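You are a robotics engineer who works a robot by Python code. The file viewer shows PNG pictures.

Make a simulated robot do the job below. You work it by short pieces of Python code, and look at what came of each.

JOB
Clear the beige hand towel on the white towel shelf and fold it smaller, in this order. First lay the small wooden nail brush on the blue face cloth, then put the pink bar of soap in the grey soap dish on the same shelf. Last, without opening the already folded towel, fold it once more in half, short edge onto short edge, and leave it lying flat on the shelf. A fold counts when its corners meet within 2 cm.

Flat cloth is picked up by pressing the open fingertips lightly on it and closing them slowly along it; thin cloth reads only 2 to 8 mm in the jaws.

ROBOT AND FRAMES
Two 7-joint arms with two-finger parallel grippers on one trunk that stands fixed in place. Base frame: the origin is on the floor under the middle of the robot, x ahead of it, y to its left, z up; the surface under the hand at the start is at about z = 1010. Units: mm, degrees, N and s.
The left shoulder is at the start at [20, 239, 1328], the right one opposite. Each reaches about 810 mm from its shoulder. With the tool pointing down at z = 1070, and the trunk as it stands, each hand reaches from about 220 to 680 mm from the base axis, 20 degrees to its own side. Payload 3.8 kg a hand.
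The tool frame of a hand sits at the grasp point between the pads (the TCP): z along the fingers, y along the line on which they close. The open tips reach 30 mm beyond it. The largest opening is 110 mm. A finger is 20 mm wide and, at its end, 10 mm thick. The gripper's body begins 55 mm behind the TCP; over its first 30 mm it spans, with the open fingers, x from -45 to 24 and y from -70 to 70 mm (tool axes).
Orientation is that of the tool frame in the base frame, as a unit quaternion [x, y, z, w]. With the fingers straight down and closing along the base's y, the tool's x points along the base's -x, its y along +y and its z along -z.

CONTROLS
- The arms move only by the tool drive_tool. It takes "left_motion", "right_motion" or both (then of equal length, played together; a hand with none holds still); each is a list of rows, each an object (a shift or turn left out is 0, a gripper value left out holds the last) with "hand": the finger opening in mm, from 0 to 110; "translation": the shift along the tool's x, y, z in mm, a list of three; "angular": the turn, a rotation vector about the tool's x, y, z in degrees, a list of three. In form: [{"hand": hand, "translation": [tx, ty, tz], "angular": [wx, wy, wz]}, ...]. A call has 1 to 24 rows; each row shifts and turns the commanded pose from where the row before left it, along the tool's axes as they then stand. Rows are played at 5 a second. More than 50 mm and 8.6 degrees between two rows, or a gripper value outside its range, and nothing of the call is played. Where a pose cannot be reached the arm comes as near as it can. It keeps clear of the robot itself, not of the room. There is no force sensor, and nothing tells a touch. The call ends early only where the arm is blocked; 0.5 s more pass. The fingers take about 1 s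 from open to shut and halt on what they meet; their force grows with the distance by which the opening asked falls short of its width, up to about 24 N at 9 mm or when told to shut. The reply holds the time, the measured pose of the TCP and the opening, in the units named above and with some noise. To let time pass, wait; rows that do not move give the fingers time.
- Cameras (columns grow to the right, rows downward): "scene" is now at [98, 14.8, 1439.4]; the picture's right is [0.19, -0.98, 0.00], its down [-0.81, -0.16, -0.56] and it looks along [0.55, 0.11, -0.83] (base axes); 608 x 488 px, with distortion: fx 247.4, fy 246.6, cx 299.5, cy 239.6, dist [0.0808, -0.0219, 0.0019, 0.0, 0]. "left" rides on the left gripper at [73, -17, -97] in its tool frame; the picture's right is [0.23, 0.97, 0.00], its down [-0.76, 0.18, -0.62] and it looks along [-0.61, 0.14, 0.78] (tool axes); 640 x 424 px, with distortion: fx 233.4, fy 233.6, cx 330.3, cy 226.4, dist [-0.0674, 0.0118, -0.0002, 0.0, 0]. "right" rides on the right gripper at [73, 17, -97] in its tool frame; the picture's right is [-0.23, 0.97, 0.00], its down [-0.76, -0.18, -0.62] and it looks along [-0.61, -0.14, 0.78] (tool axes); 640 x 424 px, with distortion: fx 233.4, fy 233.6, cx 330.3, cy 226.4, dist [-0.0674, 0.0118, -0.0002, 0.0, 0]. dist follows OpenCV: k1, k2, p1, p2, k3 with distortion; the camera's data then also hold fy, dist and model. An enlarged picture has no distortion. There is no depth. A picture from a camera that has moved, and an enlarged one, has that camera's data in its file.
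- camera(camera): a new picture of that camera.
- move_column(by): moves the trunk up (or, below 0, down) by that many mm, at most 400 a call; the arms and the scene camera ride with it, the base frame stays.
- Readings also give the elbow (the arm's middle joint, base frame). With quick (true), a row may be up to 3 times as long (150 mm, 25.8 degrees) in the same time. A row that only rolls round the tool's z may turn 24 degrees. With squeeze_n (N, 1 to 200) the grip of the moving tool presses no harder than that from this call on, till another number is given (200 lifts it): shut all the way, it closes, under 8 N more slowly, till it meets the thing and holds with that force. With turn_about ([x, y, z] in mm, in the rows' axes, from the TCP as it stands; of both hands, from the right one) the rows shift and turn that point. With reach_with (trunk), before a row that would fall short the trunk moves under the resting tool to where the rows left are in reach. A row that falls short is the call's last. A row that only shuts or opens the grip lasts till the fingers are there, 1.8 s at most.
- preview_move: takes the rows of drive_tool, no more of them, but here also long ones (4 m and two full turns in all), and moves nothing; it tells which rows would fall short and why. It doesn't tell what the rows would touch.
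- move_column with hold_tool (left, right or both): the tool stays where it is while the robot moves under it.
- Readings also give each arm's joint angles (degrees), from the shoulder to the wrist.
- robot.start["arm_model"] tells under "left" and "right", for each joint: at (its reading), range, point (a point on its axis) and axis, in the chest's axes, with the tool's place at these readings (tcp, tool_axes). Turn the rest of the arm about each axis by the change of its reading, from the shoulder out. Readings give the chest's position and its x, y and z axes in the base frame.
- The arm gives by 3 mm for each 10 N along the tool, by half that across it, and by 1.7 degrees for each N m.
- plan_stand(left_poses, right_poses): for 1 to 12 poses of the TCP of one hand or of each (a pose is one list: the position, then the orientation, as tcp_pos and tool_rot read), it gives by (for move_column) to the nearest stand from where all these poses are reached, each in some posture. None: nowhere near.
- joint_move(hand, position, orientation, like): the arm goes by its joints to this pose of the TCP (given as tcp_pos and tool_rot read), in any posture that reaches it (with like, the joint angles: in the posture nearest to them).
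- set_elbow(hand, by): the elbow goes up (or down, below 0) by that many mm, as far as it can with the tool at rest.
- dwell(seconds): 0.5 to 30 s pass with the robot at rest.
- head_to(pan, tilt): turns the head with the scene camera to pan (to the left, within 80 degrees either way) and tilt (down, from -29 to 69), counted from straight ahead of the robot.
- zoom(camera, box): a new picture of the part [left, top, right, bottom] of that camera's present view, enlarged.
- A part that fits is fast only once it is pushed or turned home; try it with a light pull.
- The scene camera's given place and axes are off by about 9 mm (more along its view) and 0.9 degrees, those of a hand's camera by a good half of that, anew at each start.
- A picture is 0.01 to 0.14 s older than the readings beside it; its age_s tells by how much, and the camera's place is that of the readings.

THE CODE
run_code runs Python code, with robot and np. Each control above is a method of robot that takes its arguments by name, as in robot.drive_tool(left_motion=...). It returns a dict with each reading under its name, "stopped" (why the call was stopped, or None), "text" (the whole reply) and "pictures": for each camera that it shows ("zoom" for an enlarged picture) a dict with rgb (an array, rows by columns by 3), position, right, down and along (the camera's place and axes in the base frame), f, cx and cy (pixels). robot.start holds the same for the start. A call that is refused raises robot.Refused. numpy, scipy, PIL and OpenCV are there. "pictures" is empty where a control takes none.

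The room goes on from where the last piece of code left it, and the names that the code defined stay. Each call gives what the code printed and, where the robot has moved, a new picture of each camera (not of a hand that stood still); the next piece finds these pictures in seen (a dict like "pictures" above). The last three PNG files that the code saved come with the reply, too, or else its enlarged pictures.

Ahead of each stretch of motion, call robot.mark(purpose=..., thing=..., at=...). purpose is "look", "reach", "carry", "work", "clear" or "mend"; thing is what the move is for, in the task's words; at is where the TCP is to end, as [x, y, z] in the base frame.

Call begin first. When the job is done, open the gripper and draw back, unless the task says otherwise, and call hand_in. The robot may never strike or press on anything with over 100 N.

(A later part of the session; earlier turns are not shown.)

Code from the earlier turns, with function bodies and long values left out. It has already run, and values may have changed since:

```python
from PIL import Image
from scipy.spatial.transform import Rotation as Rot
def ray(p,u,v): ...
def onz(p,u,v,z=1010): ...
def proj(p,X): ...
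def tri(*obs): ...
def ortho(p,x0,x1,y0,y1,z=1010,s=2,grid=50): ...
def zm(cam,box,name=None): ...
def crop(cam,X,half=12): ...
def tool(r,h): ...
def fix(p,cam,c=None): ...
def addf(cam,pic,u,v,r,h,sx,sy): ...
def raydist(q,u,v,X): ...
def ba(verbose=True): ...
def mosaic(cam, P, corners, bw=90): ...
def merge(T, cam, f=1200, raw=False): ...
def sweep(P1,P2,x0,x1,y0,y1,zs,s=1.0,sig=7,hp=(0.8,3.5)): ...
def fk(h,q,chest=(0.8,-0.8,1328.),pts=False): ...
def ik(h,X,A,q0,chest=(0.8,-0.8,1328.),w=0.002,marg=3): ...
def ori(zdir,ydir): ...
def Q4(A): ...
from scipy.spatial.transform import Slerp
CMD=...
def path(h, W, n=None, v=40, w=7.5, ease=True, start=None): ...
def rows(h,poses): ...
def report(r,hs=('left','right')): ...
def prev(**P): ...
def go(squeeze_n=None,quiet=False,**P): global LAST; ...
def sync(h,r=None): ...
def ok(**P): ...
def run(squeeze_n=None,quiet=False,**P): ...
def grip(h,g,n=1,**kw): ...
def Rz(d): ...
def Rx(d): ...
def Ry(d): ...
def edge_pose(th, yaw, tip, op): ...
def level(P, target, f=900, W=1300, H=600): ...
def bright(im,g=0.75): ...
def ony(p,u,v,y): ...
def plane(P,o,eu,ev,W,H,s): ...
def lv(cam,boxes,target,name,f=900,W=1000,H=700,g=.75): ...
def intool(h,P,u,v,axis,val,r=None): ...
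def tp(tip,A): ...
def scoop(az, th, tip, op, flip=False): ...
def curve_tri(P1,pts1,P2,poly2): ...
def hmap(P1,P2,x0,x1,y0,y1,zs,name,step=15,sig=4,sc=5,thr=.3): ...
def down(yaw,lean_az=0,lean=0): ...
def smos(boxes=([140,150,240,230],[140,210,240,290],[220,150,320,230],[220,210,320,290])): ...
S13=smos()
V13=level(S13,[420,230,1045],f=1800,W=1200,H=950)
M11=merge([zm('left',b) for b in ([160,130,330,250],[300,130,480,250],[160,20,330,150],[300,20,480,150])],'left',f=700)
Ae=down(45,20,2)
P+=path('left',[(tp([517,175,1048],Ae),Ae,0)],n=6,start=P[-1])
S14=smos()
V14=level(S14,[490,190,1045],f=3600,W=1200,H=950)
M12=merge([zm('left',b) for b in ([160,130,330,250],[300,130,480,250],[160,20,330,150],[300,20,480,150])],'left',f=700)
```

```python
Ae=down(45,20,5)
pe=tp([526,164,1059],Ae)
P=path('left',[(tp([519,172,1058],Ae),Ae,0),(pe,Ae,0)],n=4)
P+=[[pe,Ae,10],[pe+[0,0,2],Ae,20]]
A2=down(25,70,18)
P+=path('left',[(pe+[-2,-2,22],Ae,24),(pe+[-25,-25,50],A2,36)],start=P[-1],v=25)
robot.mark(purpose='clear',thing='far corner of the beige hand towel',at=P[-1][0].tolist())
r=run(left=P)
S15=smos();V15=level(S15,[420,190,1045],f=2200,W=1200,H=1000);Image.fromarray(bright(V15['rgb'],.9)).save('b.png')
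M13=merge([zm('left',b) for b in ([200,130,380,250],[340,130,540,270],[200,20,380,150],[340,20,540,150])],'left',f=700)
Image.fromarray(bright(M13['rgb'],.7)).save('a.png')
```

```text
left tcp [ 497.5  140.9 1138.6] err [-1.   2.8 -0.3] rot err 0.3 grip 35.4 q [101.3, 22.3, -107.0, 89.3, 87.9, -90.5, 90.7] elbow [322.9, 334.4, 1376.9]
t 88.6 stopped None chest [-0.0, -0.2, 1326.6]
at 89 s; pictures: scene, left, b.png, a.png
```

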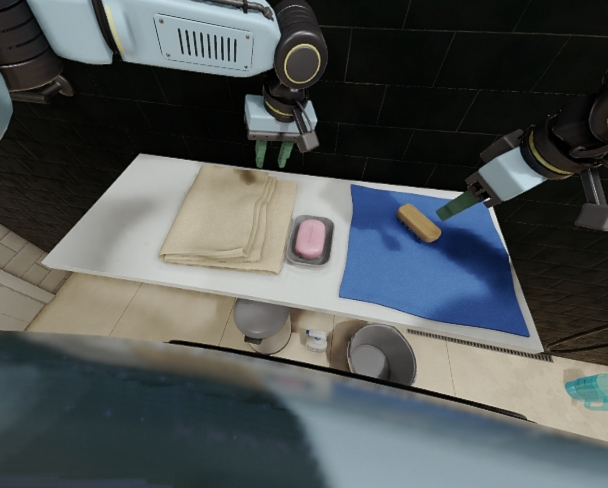

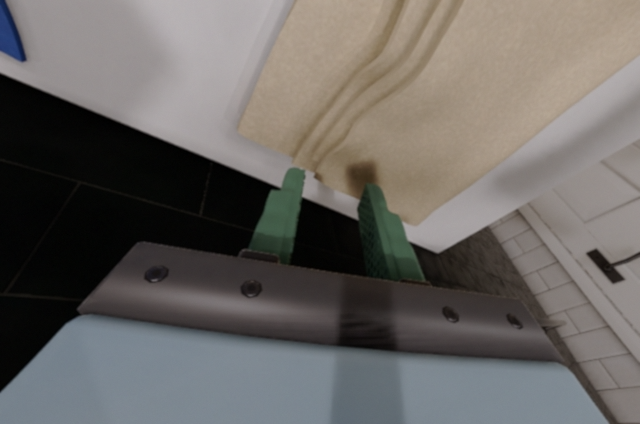

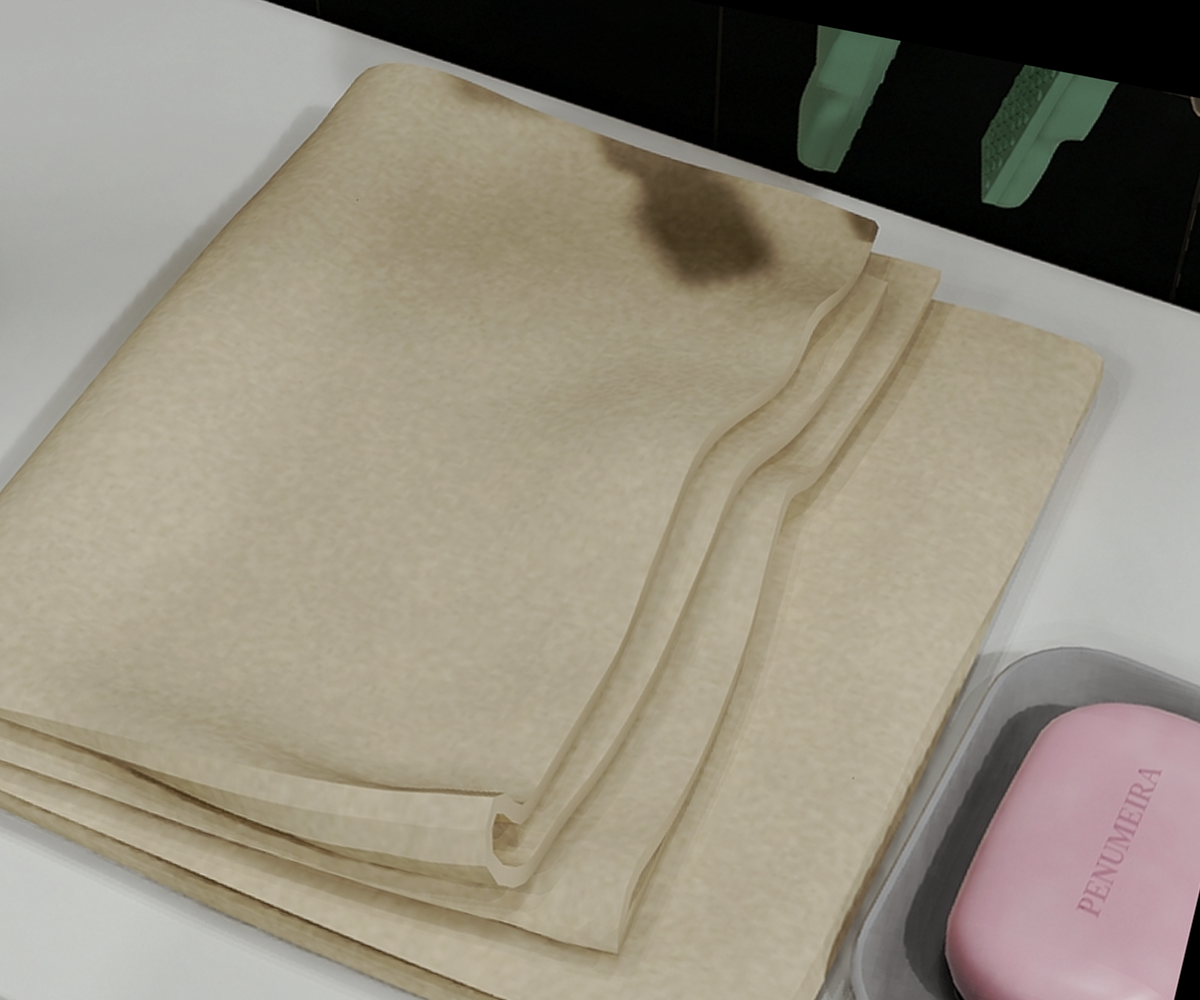

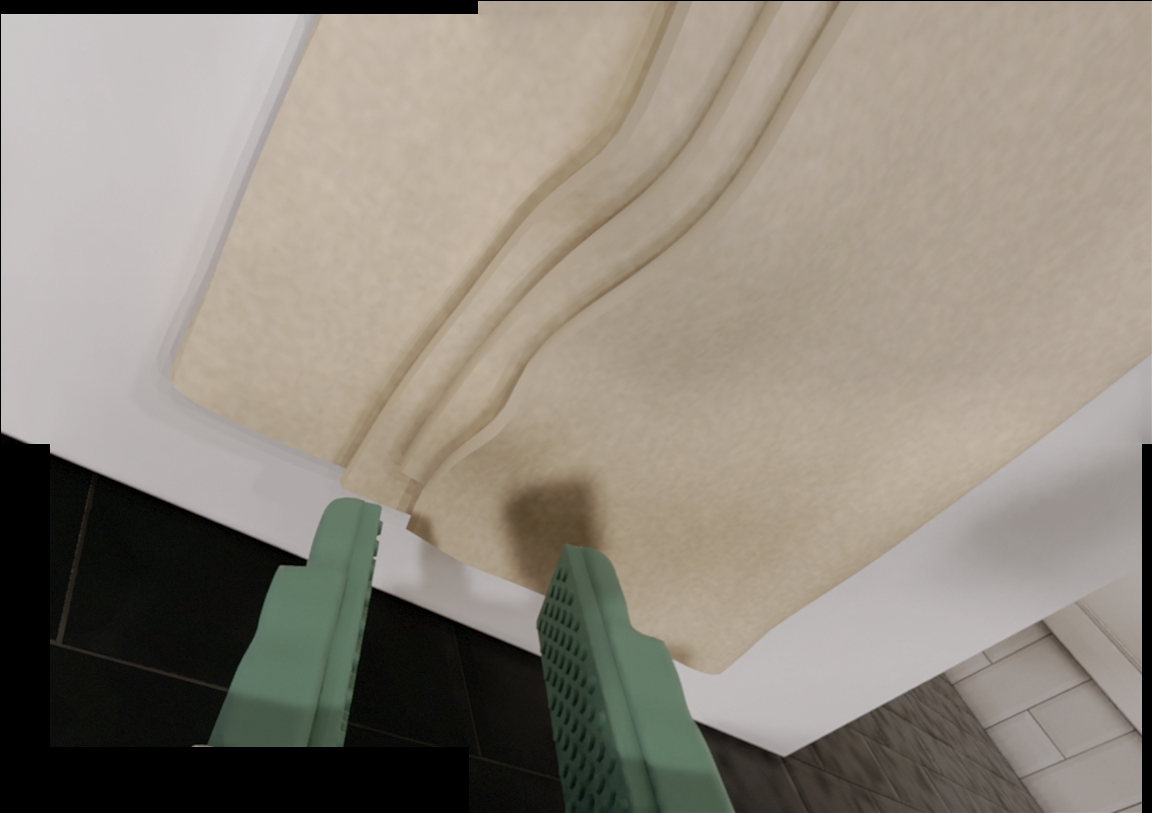

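```python
for k,a,b in (('L2',(940,270),(341,485)),('L3',(886,280),(403,469)),('L4',(877,222),(406,531)),('crease far',(1102,368),(173,380)),('fold far',(375,66),(716,674))): print(k,tri((V15,)+a,(M13,)+b))
print('inner near',onz(V15,617,950,1036),'outer low',onz(V15,510,885,1046),'outer top',onz(V15,497,797,1062))
Image.fromarray(ortho(S15,251,591,41,401,z=1030,s=3,grid=20)).save('a.png')
for az in (10,25,40):
  for th in (40,50,60):
    p,A=scoop(az,th,[312,156,1034],40,flip=True)
    P=path('right',[(np.array([300,0,1160.]),Rot.from_matrix(np.array([CMD['right'][1],A])).mean().as_matrix(),40),(p+[-25,-5,25],A,40),(p,A,40),(p+[0,-20,70],A,0),(p+[-18,-52,5],A,0)],n=24)
    print(az,th,robot.preview_move(right_motion=rows('right',P))['text'][:200])
```

```text
L2 (array([ 537.1,  148. , 1048.9]), [0.0, 0.0])
L3 (array([ 521.1,  157.4, 1053.4]), [0.2, 0.2])
L4 (array([ 533.7,  166.4, 1060.7]), [0.2, 0.2])
crease far (array([ 545.1,  101.5, 1027. ]), [1.2, 1.2])
fold far (array([ 532.4,  328.1, 1057. ]), [0.4, 0.4])
inner near [ 313.5  127.3 1036. ] outer low [ 311.2  152.2 1046. ] outer top [ 320.1  160.1 1062. ]
10 40 right hand would fall short: row 8, 17, 18 (row 8: joint 4 at its end (1 is at the shoulder); short by 11.0 mm and 3.0 degrees; another posture of the arm reaches the last pose; with reach_with the ro
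10 50 every row is in reach
10 60 every row is in reach
25 40 every row is in reach
25 50 every row is in reach
25 60 every row is in reach
40 40 every row is in reach
40 50 every row is in reach
40 60 every row is in reach
at 89 s; pictures: scene, a.png
```

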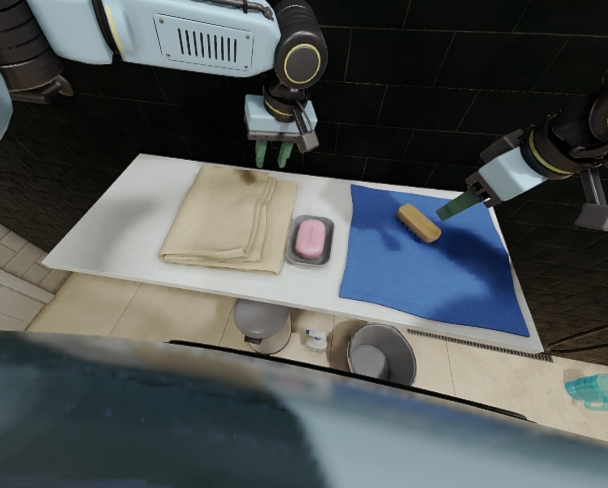

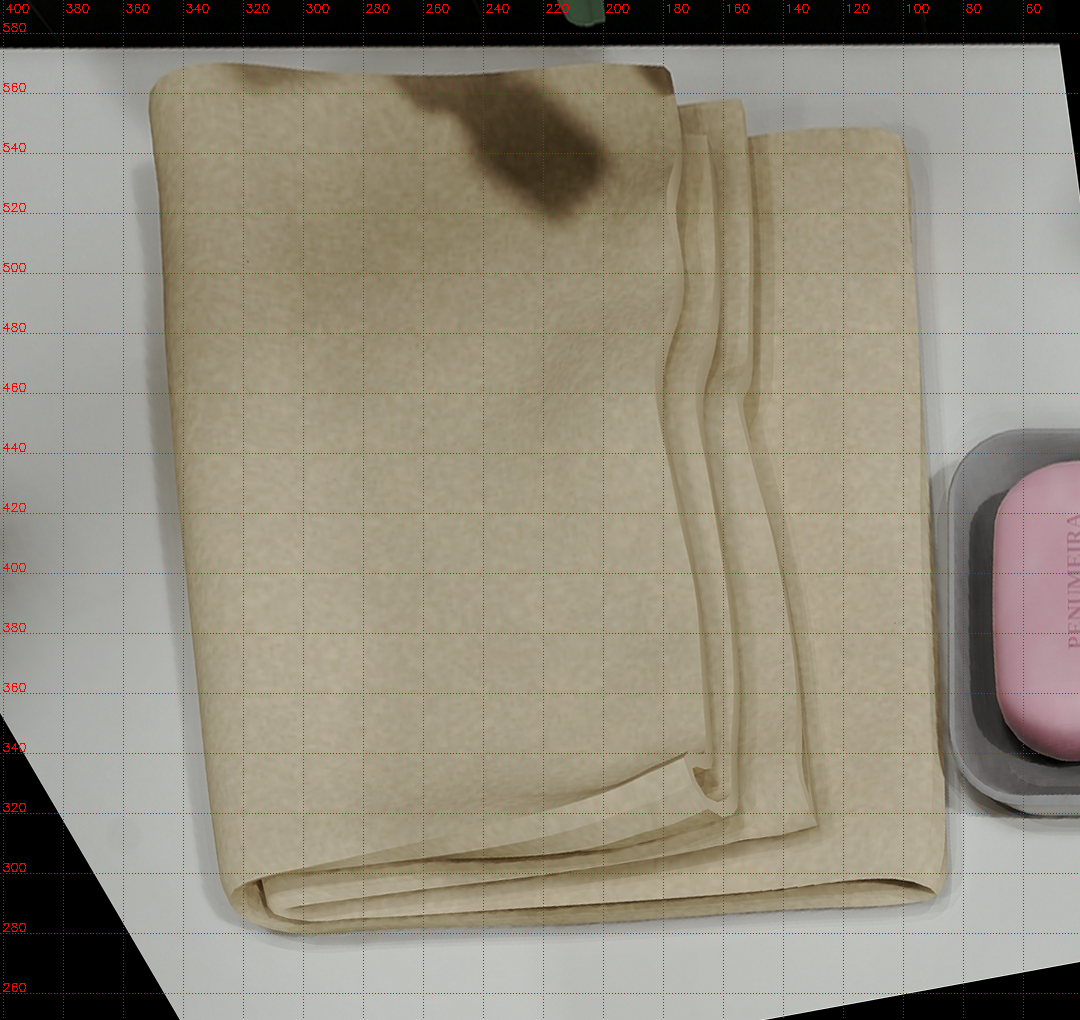

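```python
Rraw=robot.camera(camera='right')['pictures']['right']
MR=merge([zm('right',b) for b in ([450,180,560,270],[520,150,640,260],[550,100,640,190])],'right',f=1000)
VR=level(MR,[420,140,1040],f=1900,W=1400,H=600);Image.fromarray(bright(VR['rgb'],.8)).save('a.png');print(MR['position'])
```

```text
[ 329.6 -247.  1224.3]
at 89 s; pictures: a.png
```

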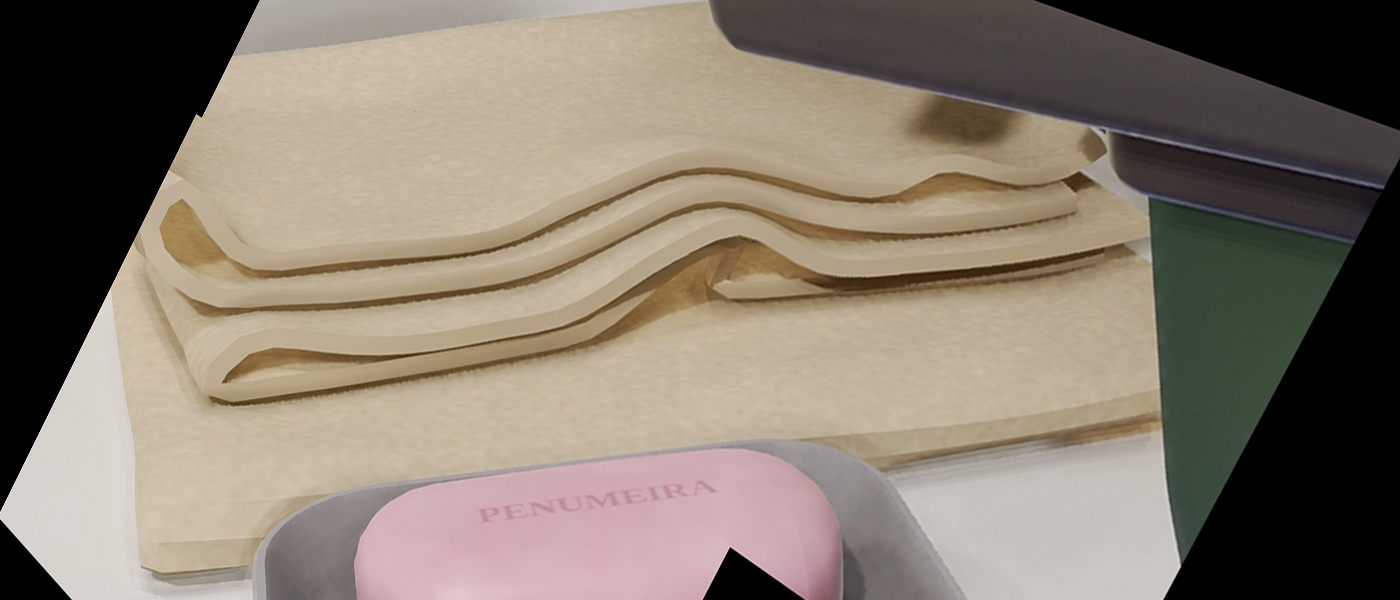

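```python
p1,A1=scoop(14,54,[294,158,1050],40,flip=True)
Am=Slerp([0,1],Rot.from_matrix([CMD['right'][1],A1]))
P=path('right',[(np.array([345,-40,1160.]),Am(.5).as_matrix(),50),(p1+[0,-25,25],Am(.92).as_matrix(),42),(p1,A1,40)],v=40,w=8)
print(len(P),p1)
robot.mark(purpose='reach',thing='near corner of the beige hand towel',at=scoop(14,54,[315,162,1032],40,flip=True)[0].tolist())
r=run(right=P)
M14=merge([zm('right',b) for b in ([200,130,360,240],[320,130,480,240],[200,40,360,150],[320,40,480,150])],'right',f=800)
V14=level(M14,[315,150,1040],f=1100,W=1200,H=800);Image.fromarray(bright(V14['rgb'],.7)).save('a.png');print(M14['position'])
```

```text
19 [ 292.6  157.6 1086. ]
right tcp [ 292.1  155.2 1086.8] err [-0.5 -2.4  0.8] rot err 0.1 grip 40.9 q [78.0, -13.0, -99.2, 108.3, -137.4, 99.0, 16.6] elbow [321.1, -137.1, 1259.2]
t 92.7 stopped None chest [-0.8, 0.8, 1327.8]
[ 240.2  211.1 1170.8]
at 93 s; pictures: scene, right, a.png
```

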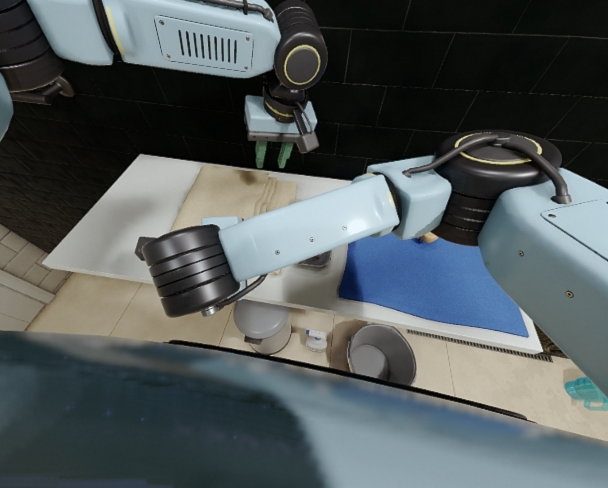

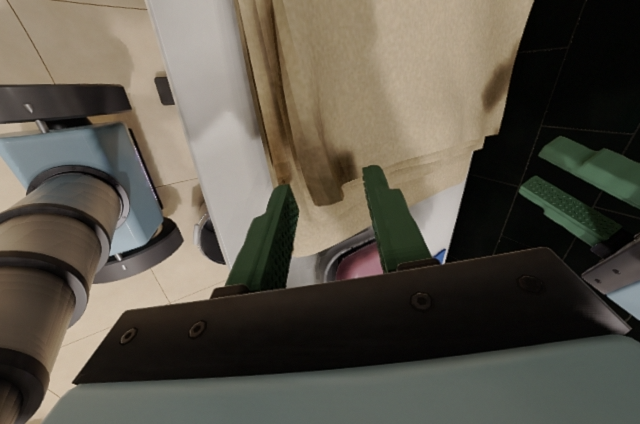

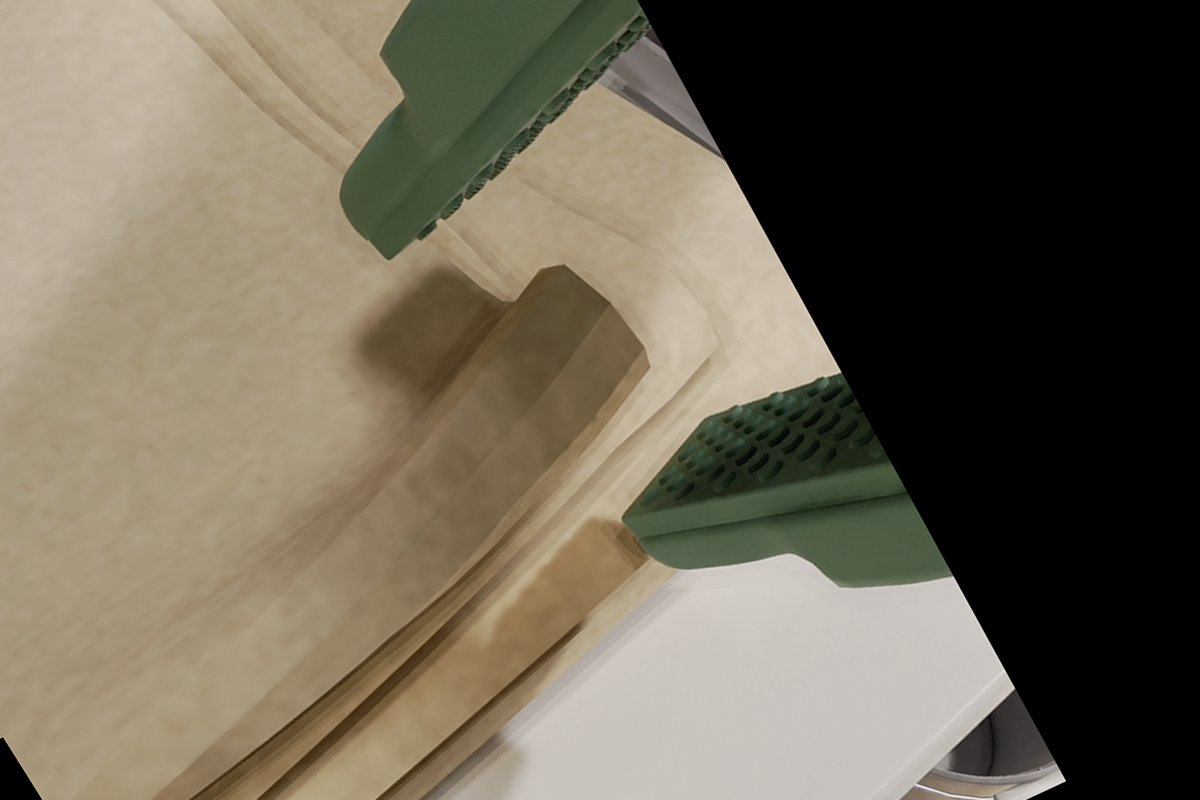

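```python
print('inner',tri((V14,716,356),(V15,617,950),(VR,212,392)))
print('outer top',tri((V14,555,266),(V15,497,797),(VR,180,180)))
print('outer side',tri((V14,645,350),(V15,490,858),(VR,152,255)))
print('crease near',tri((VR,143,545),(S15,)+tuple(proj(S15,[294,89,1030])[0])))
curve_tri(V14,[(660,415),(580,485),(480,585),(350,710)],V15,[(617,952),(560,937),(480,915),(400,890),(300,858),(200,825),(100,792)])
curve_tri(V14,[(580,628),(500,700),(400,790)],V15,[(470,990),(400,962),(300,922),(200,880),(100,838),(0,795)])
_=hmap(M14,S15,280,380,110,230,np.arange(1015,1075,1.),'a.png',step=10,sc=7,sig=3.5)
```

```text
inner (array([ 311.9,  127.7, 1036. ]), [1.0, 1.5, 2.0])
outer top (array([ 311. ,  156.3, 1074.8]), [3.1, 2.0, 4.0])
outer side (array([ 303.2,  151.4, 1061.7]), [1.7, 3.2, 4.7])
crease near (array([ 296.2,   89.8, 1023.2]), [1.1, 1.1])
(660, 415) (array([ 308.1,  144.1, 1038.4]), [0.0, 0.0])
(580, 485) (array([ 310.1,  157.9, 1030.5]), [0.0, 0.0])
(480, 585) (array([ 304.2,  180.1, 1034.4]), [0.0, 0.0])
(350, 710) (array([ 299.4,  203.3, 1036.5]), [0.0, 0.0])
(580, 628) (array([ 294.5,  170.4, 1023.6]), [0.0, 0.0])
(500, 700) (array([ 292.8,  185.9, 1024.5]), [0.0, 0.0])
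(400, 790) (array([ 291. ,  203.3, 1025.2]), [0.0, 0.0])
at 93 s; pictures: a.png
```

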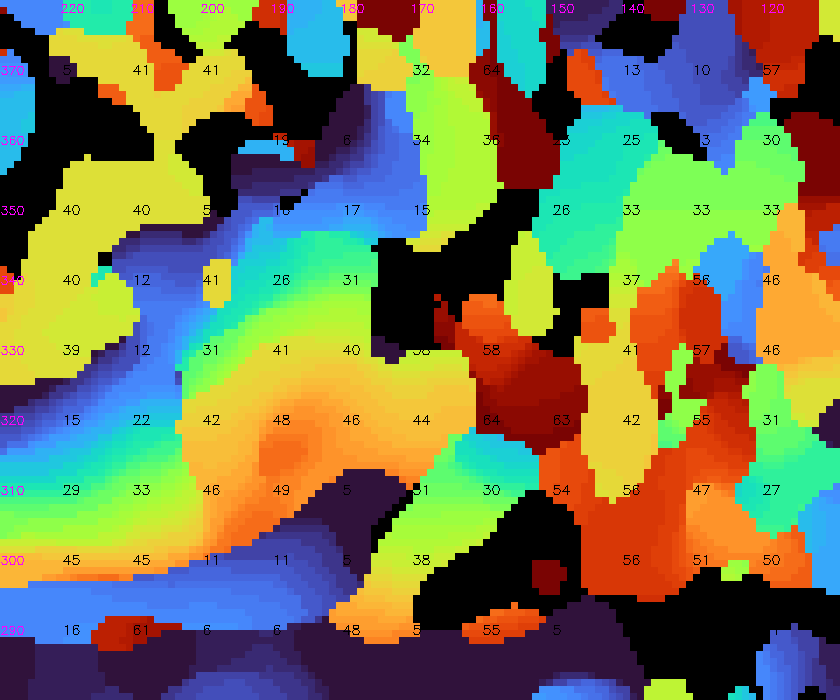

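```python
pa,Aa=scoop(12,54,[303,162,1034],42,flip=True)
pb,Ab=scoop(12,54,[306,163,1030.5],42,flip=True)
pc,Ac=scoop(12,52,[319,166,1031],40,flip=True)
P=path('right',[(pa,Aa,42)],n=3);P+=[[pb,Ab,42]];P+=path('right',[(pc,Ac,40)],n=4,start=P[-1])
r=run(right=P)
def rm(boxes=([220,110,400,240],),cam='right'): return merge([zm(cam,list(b)) for b in boxes],cam,f=900)
M15=rm(([240,130,400,240],[240,60,400,170]));V16=level(M15,[320,160,1040],f=1500,W=1200,H=800);Image.fromarray(bright(V16['rgb'],.65)).save('a.png')
```

```text
right tcp [ 317.9  164.9 1066.4] err [ 1.6 -0.5 -0.6] rot err 0.5 grip 40.7 q [77.0, -14.2, -102.2, 102.2, -140.8, 95.7, 16.6] elbow [316.2, -130.6, 1252.7]
t 94.9 stopped None chest [-0.9, 0.7, 1327.8]
at 95 s; pictures: scene, right, a.png
```

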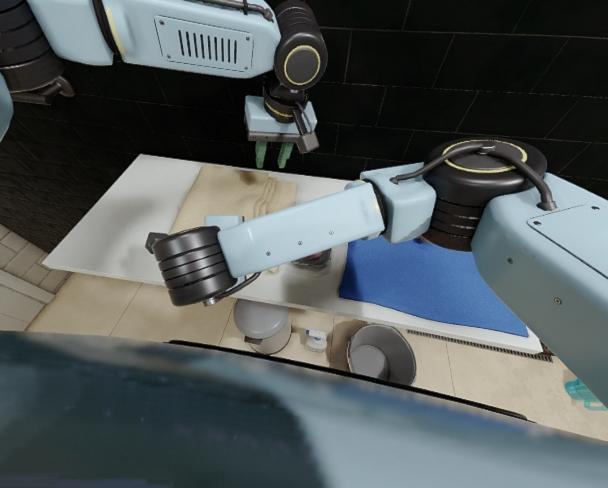

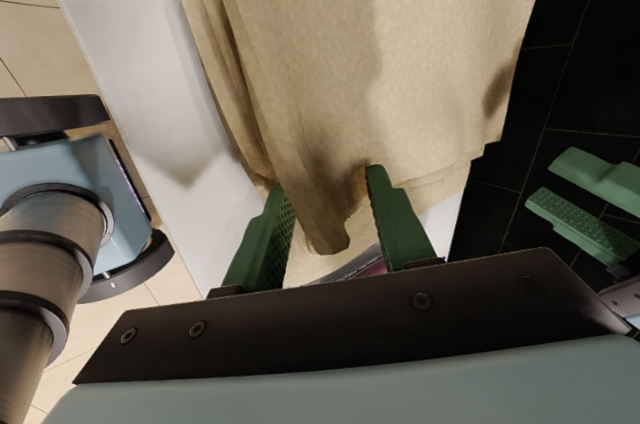

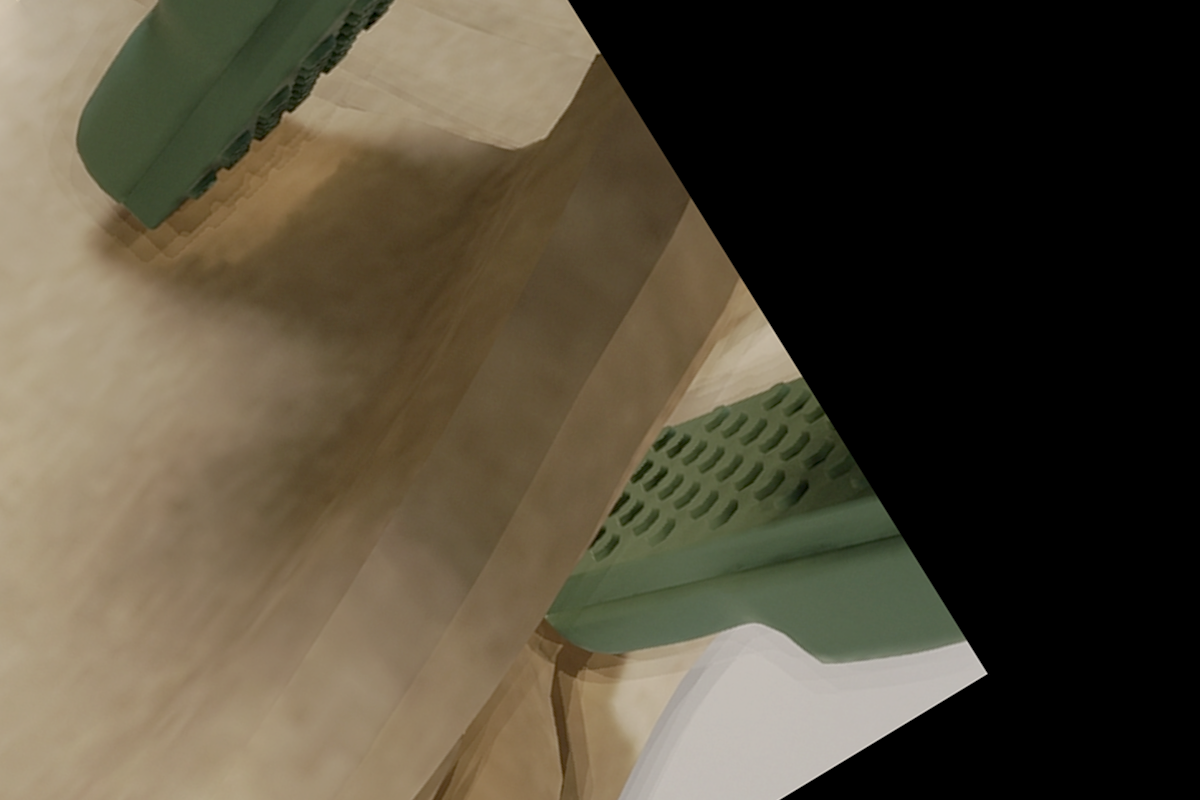

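```python
zz=zm('right',[225,140,325,210]);z2=zm('right',[150,0,370,200])
Image.fromarray(bright(np.vstack([zz['rgb'],z2['rgb']]),.55)).save('a.png')
S16=smos();Image.fromarray(ortho(S16,251,591,41,401,z=1030,s=3,grid=20)).save('b.png')
```

```text
at 95 s; pictures: a.png, b.png
```

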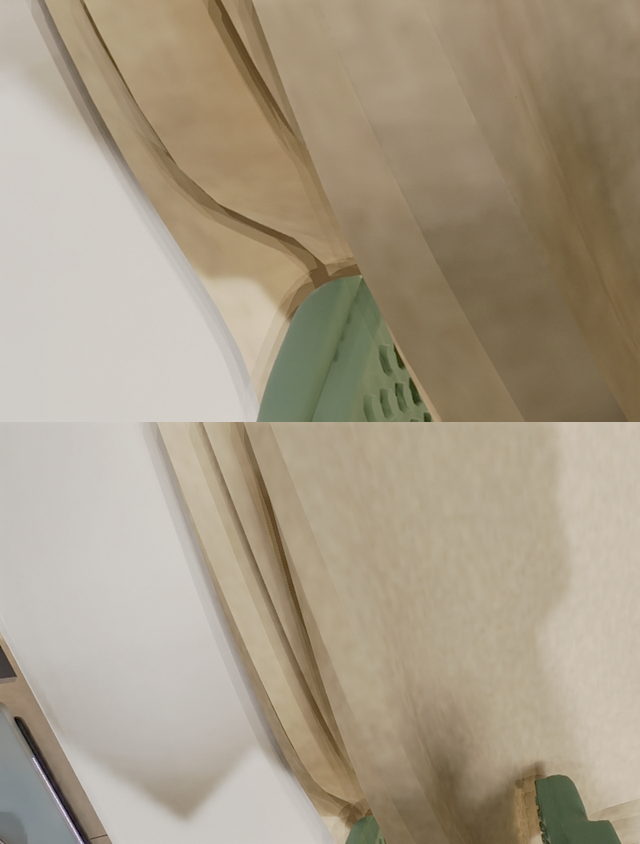

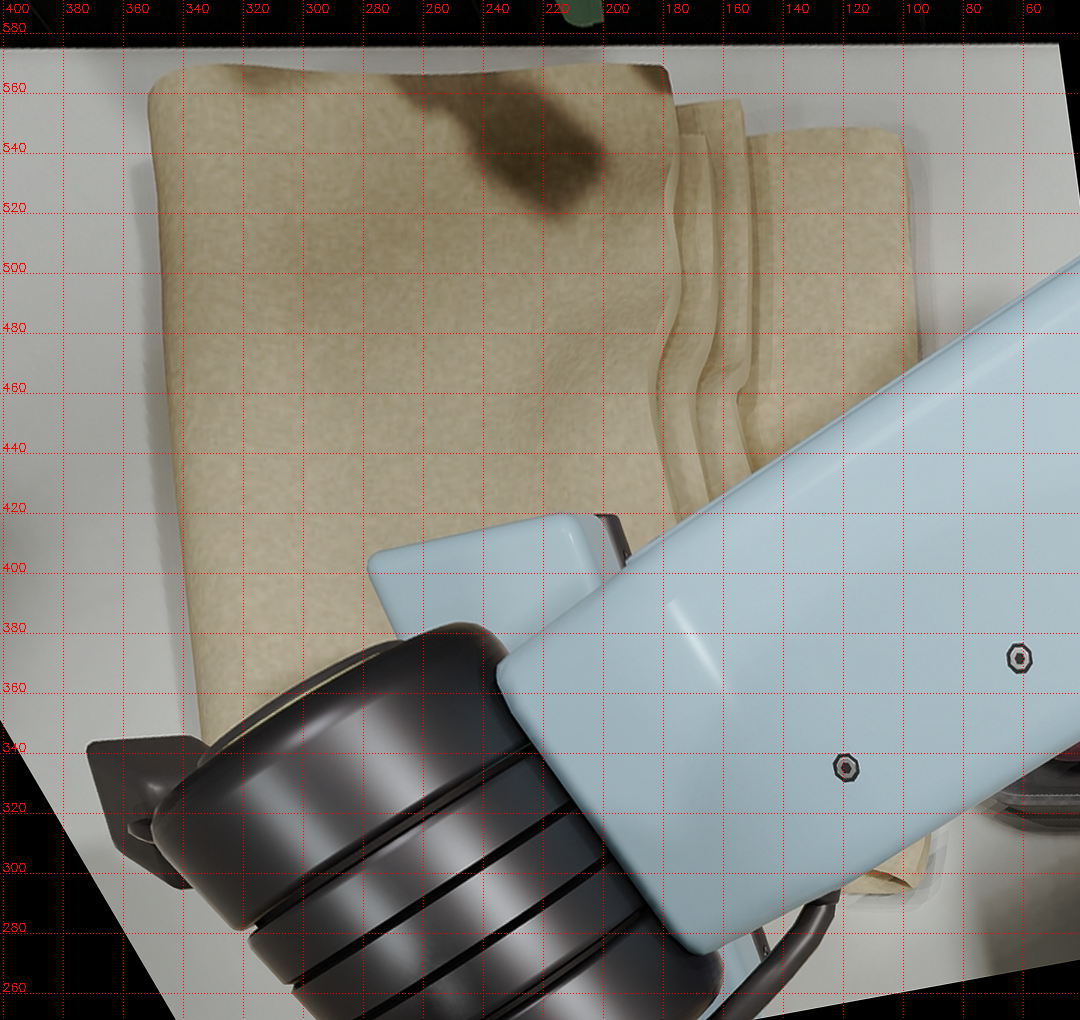

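```python
def gather(az,U,zl,op,flip):
    # U: inner tip of the upper finger; zl: height of the lower finger's inner tip
    th=np.degrees(np.arccos((U[2]-zl)/op));a=np.radians(az);L=np.array(U,float)-np.array([np.cos(a),np.sin(a),0])*op*np.sin(np.radians(th));L[2]=zl
    p,A=scoop(az,th,L,op,flip);return [p,A,float(op)]
pb,Ab=scoop(12,54,[304,162.5,1031],42,flip=True)
robot.mark(purpose='mend',thing='near corner of the beige hand towel',at=gather(10,[348,171,1046],1035,22,True)[0].tolist())
P=path('right',[(pb,Ab,42)],n=3)
g0=gather(10,[346,170.5,1053],1037,47,True)
P+=path('right',[(g0[0],g0[1],47)],n=3,start=P[-1])
P+=[gather(10,[348,171,1048.5],1035,47,True),gather(10,[348,171,1046.5],1034.5,47,True)]
r=run(right=P)
zz=zm('right',[215,130,415,265]);Image.fromarray(bright(zz['rgb'],.55)).save('a.png')
P=[gather(10,[348,171,zu],zl,op,True) for zu,zl,op in ((1046.5,1034.5,43),(1046.5,1034.5,39),(1046.5,1034.5,35),(1046,1034.5,31))]
r=run(right=P,squeeze_n=16)
zz=zm('right',[215,130,415,265]);Image.fromarray(bright(zz['rgb'],.55)).save('b.png')
```

```text
right tcp [ 318.5  164.6 1069.1] err [ 0.4 -1.1 -0.4] rot err 0.2 grip 46.7 q [74.6, -12.6, -91.0, 92.2, -120.0, 94.1, 3.5] elbow [317.6, -142.2, 1245.9]
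t 96.9 stopped None chest [-0.9, 0.8, 1327.8]
right tcp [ 322.7  165.4 1067.9] err [-0.2 -1.2 -0.2] rot err 0.2 grip 31.2 q [75.5, -12.8, -94.0, 94.7, -125.8, 93.3, 7.1] elbow [317.6, -139.3, 1248.5]
t 98.0 stopped None chest [-1.0, 0.6, 1327.8]
at 98 s; pictures: scene, right, a.png, b.png
```

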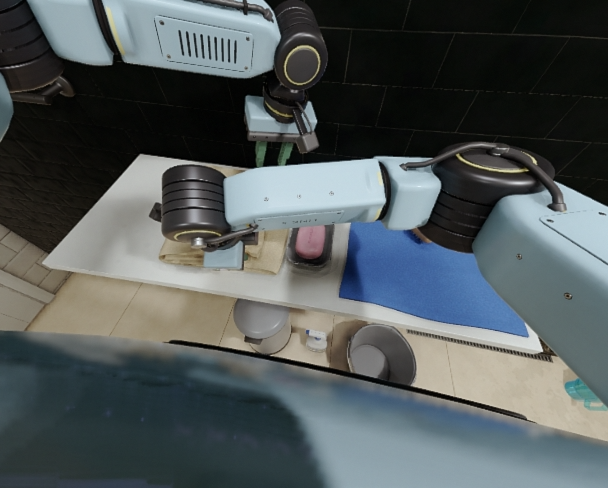

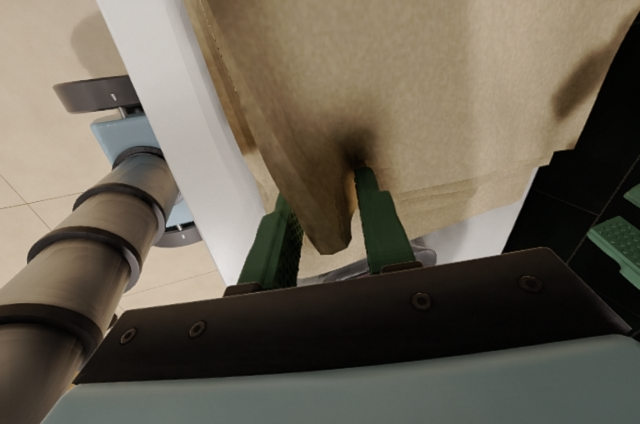

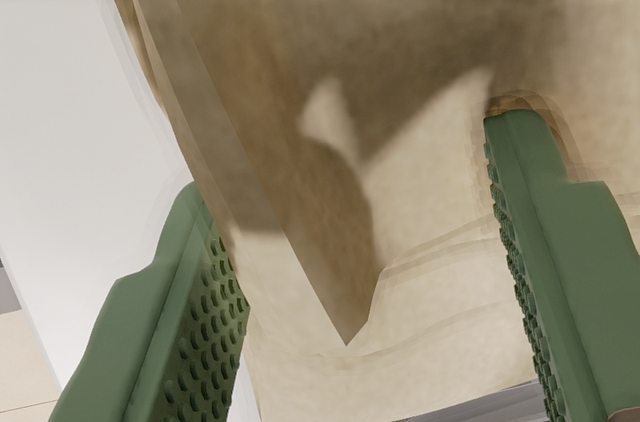

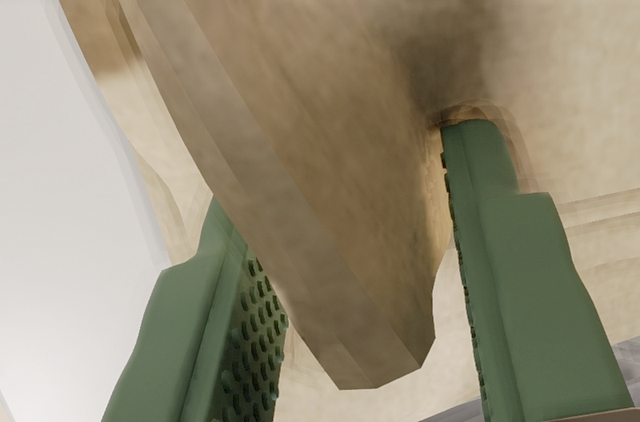

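```python
V=lv('scene',([190,225,290,285],),[320,150,1035],'a.png',f=3000,W=1200,H=800,g=.8)
zz=zm('right',[200,90,310,215]);Image.fromarray(bright(zz['rgb'],.55)).save('b.png')
print(proj(fix(robot.camera(camera='left')['pictures']['left'],'left'),[[330,140,1040],[420,150,1040]]))
```

```text
[[ 583.1 -271.8]
 [ 393.9   28.6]]
at 98 s; pictures: a.png, b.png
```

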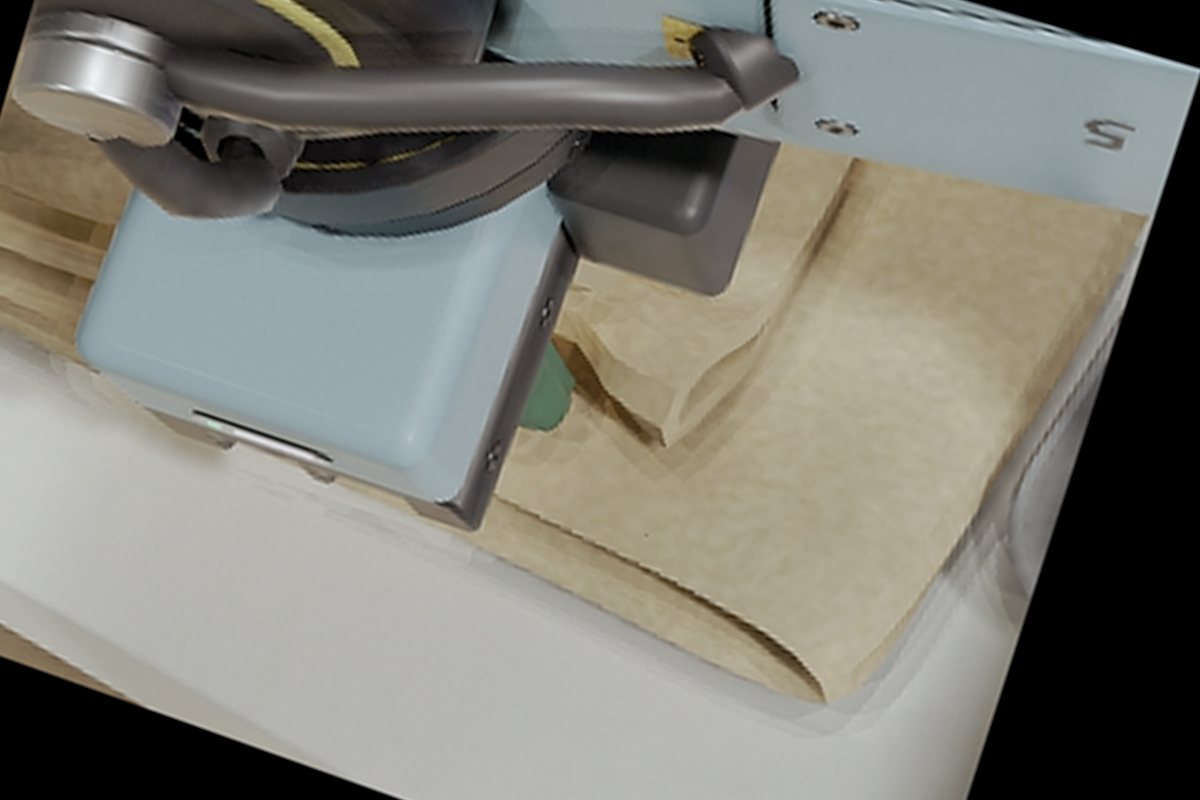

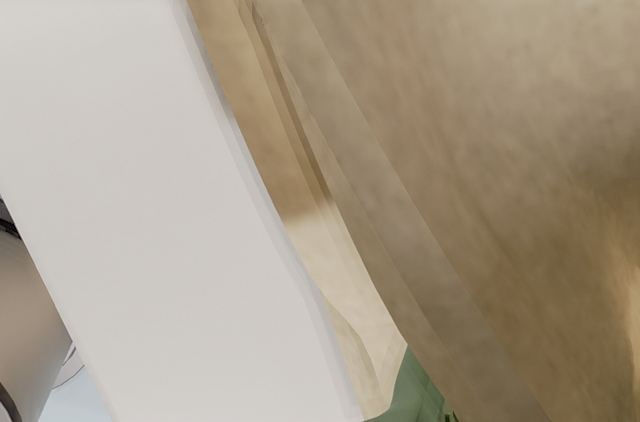

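```python
P=[gather(10,[347,171,zu],zl,op,True) for zu,zl,op in ((1046,1035.5,26),(1045.5,1036,22),(1045,1037,18))]
p,A,_=P[-1];P+=[[p,A,8],[p,A,0],[p,A,0]]
r=run(right=P,squeeze_n=18)
zz=zm('right',[215,130,415,265]);Image.fromarray(bright(zz['rgb'],.55)).save('b.png')
AR=CMD['right'][1].copy();tipR=CMD['right'][0]+30*AR[:,2];print(tipR)
AR2=scoop(10,48,[0,0,0],0,True)[1]
robot.mark(purpose='work',thing='fold the beige hand towel: lift the near corner',at=tp(tipR+[-16,-3,32],AR2).tolist())
r=run(right=path('right',[(tp(tipR+[-4,0,18],AR),AR,0),(tp(tipR+[-16,-3,32],AR2),AR2,0)],n=6))
zz=zm('right',[150,20,520,265]);Image.fromarray(bright(zz['rgb'],.55)).save('c.png')
V=lv('scene',([190,225,290,285],[190,160,300,235]),[390,150,1035],'a.png',f=2000,W=1200,H=1000,g=.8)
```

```text
right tcp [ 326.5  166.1 1068.3] err [ 0.6 -1.2  0.4] rot err 0.3 grip 14.8 q [76.3, -13.1, -96.0, 96.2, -129.7, 93.4, 9.5] elbow [319.3, -136.1, 1250.2]
t 99.9 stopped None chest [-0.8, 0.7, 1327.8]
[ 339.1  169.6 1041. ]
right tcp [ 303.3  161.3 1094.2] err [ 0.  -1.8 -1.1] rot err 0.2 grip 14.7 q [82.6, -16.2, -102.7, 106.3, -138.4, 99.6, 23.3] elbow [317.2, -120.1, 1282.3]
t 101.6 stopped None chest [-0.8, 0.6, 1327.6]
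at 102 s; pictures: scene, right, b.png, c.png, a.png
```

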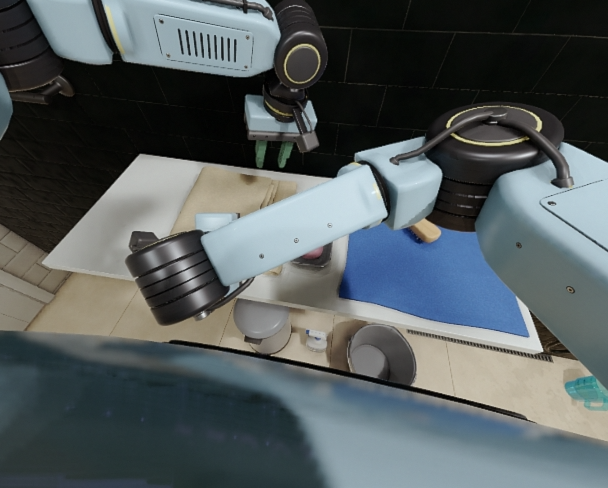

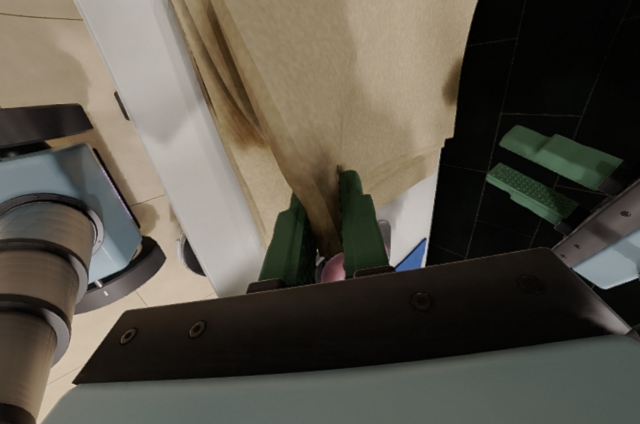

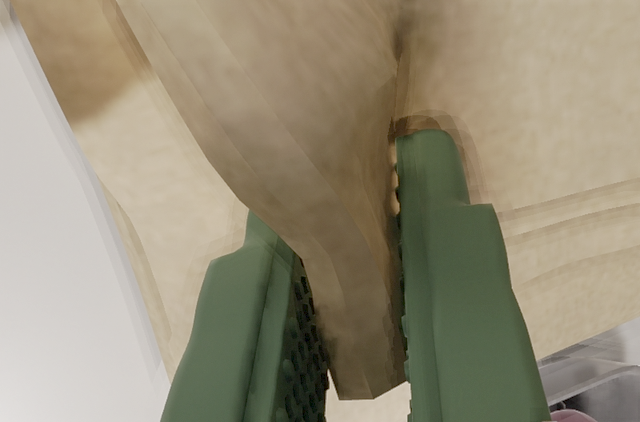

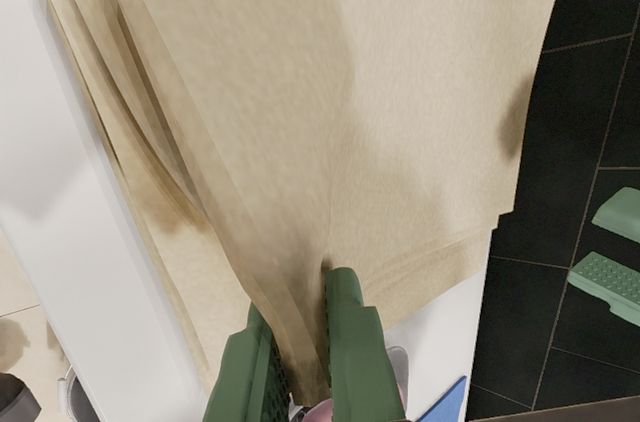

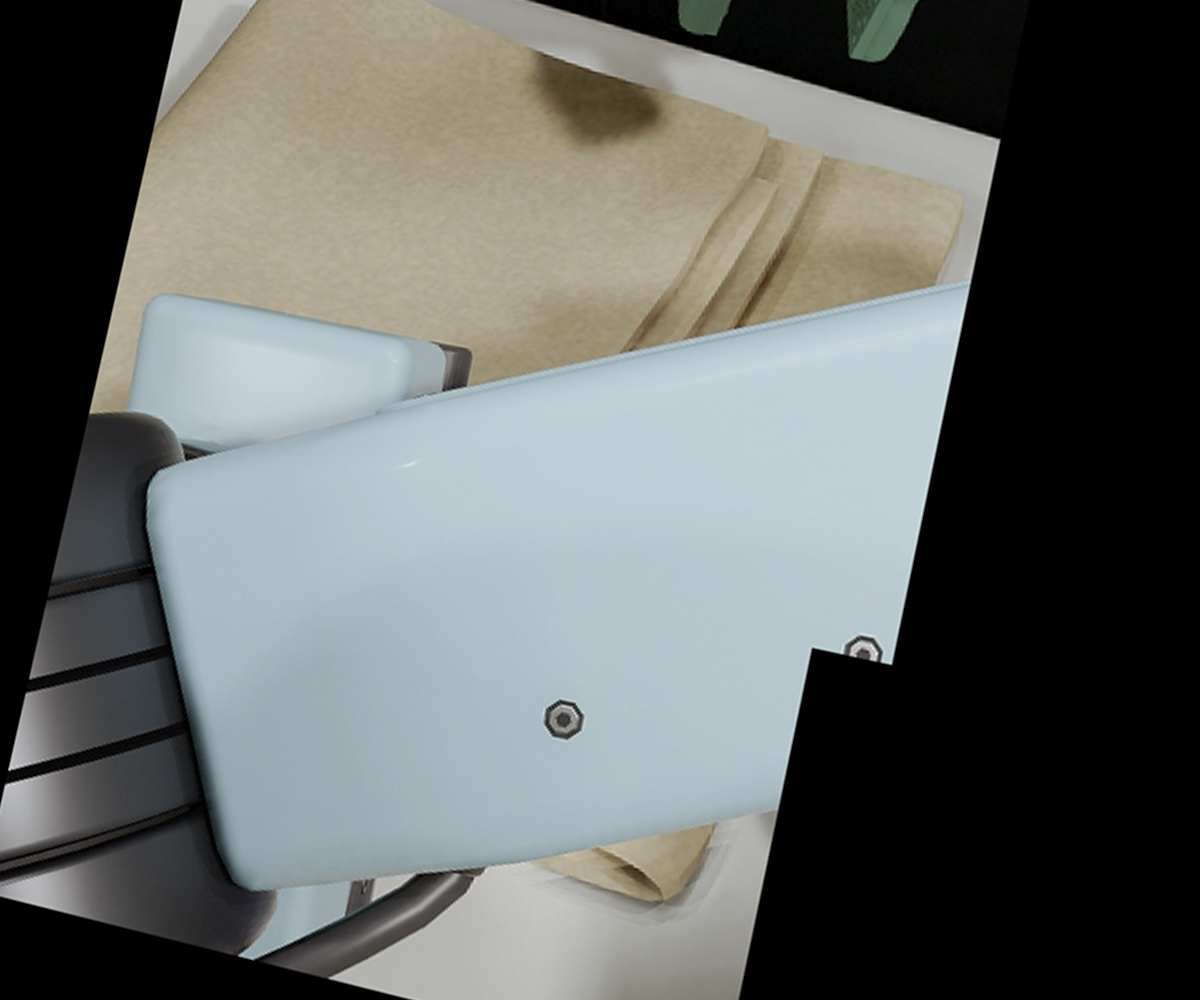

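```python
p1,A1=scoop(92,42,[440,118,1046],44,flip=True);print(p1,A1.round(2).tolist())
Am=Slerp([0,1],Rot.from_matrix([CMD['left'][1],A1]))
P=path('left',[(np.array([462,108,1115.]),Am(.7).as_matrix(),42),(p1,A1,44)],v=25,w=7)
print(len(P))
robot.mark(purpose='reach',thing='far corner of the beige hand towel',at=scoop(92,42,[512,178,1038],44,True)[0].tolist())
r=run(left=P)
M17=rm(([220,130,400,250],[220,30,400,150],[260,0,460,100],[340,100,520,250]),'left');V17=level(M17,[430,150,1050],f=750,W=1300,H=700);Image.fromarray(bright(V17['rgb'],.7)).save('a.png');print(M17['position'])
```

```text
[ 440.3  110.4 1082.4] [[-1.0, -0.02, -0.03], [-0.03, 0.67, 0.74], [0.0, 0.74, -0.67]]
8
left tcp [ 440.1  110.7 1082.4] err [-0.2  0.3 -0. ] rot err 0.4 grip 43.5 q [96.5, -0.2, -121.9, 78.8, 92.6, -107.3, 76.3] elbow [340.3, 214.8, 1348.9]
t 103.6 stopped None chest [-0.2, 0.2, 1328.4]
[ 374.3   27.1 1132.6]
at 104 s; pictures: scene, left, a.png
```

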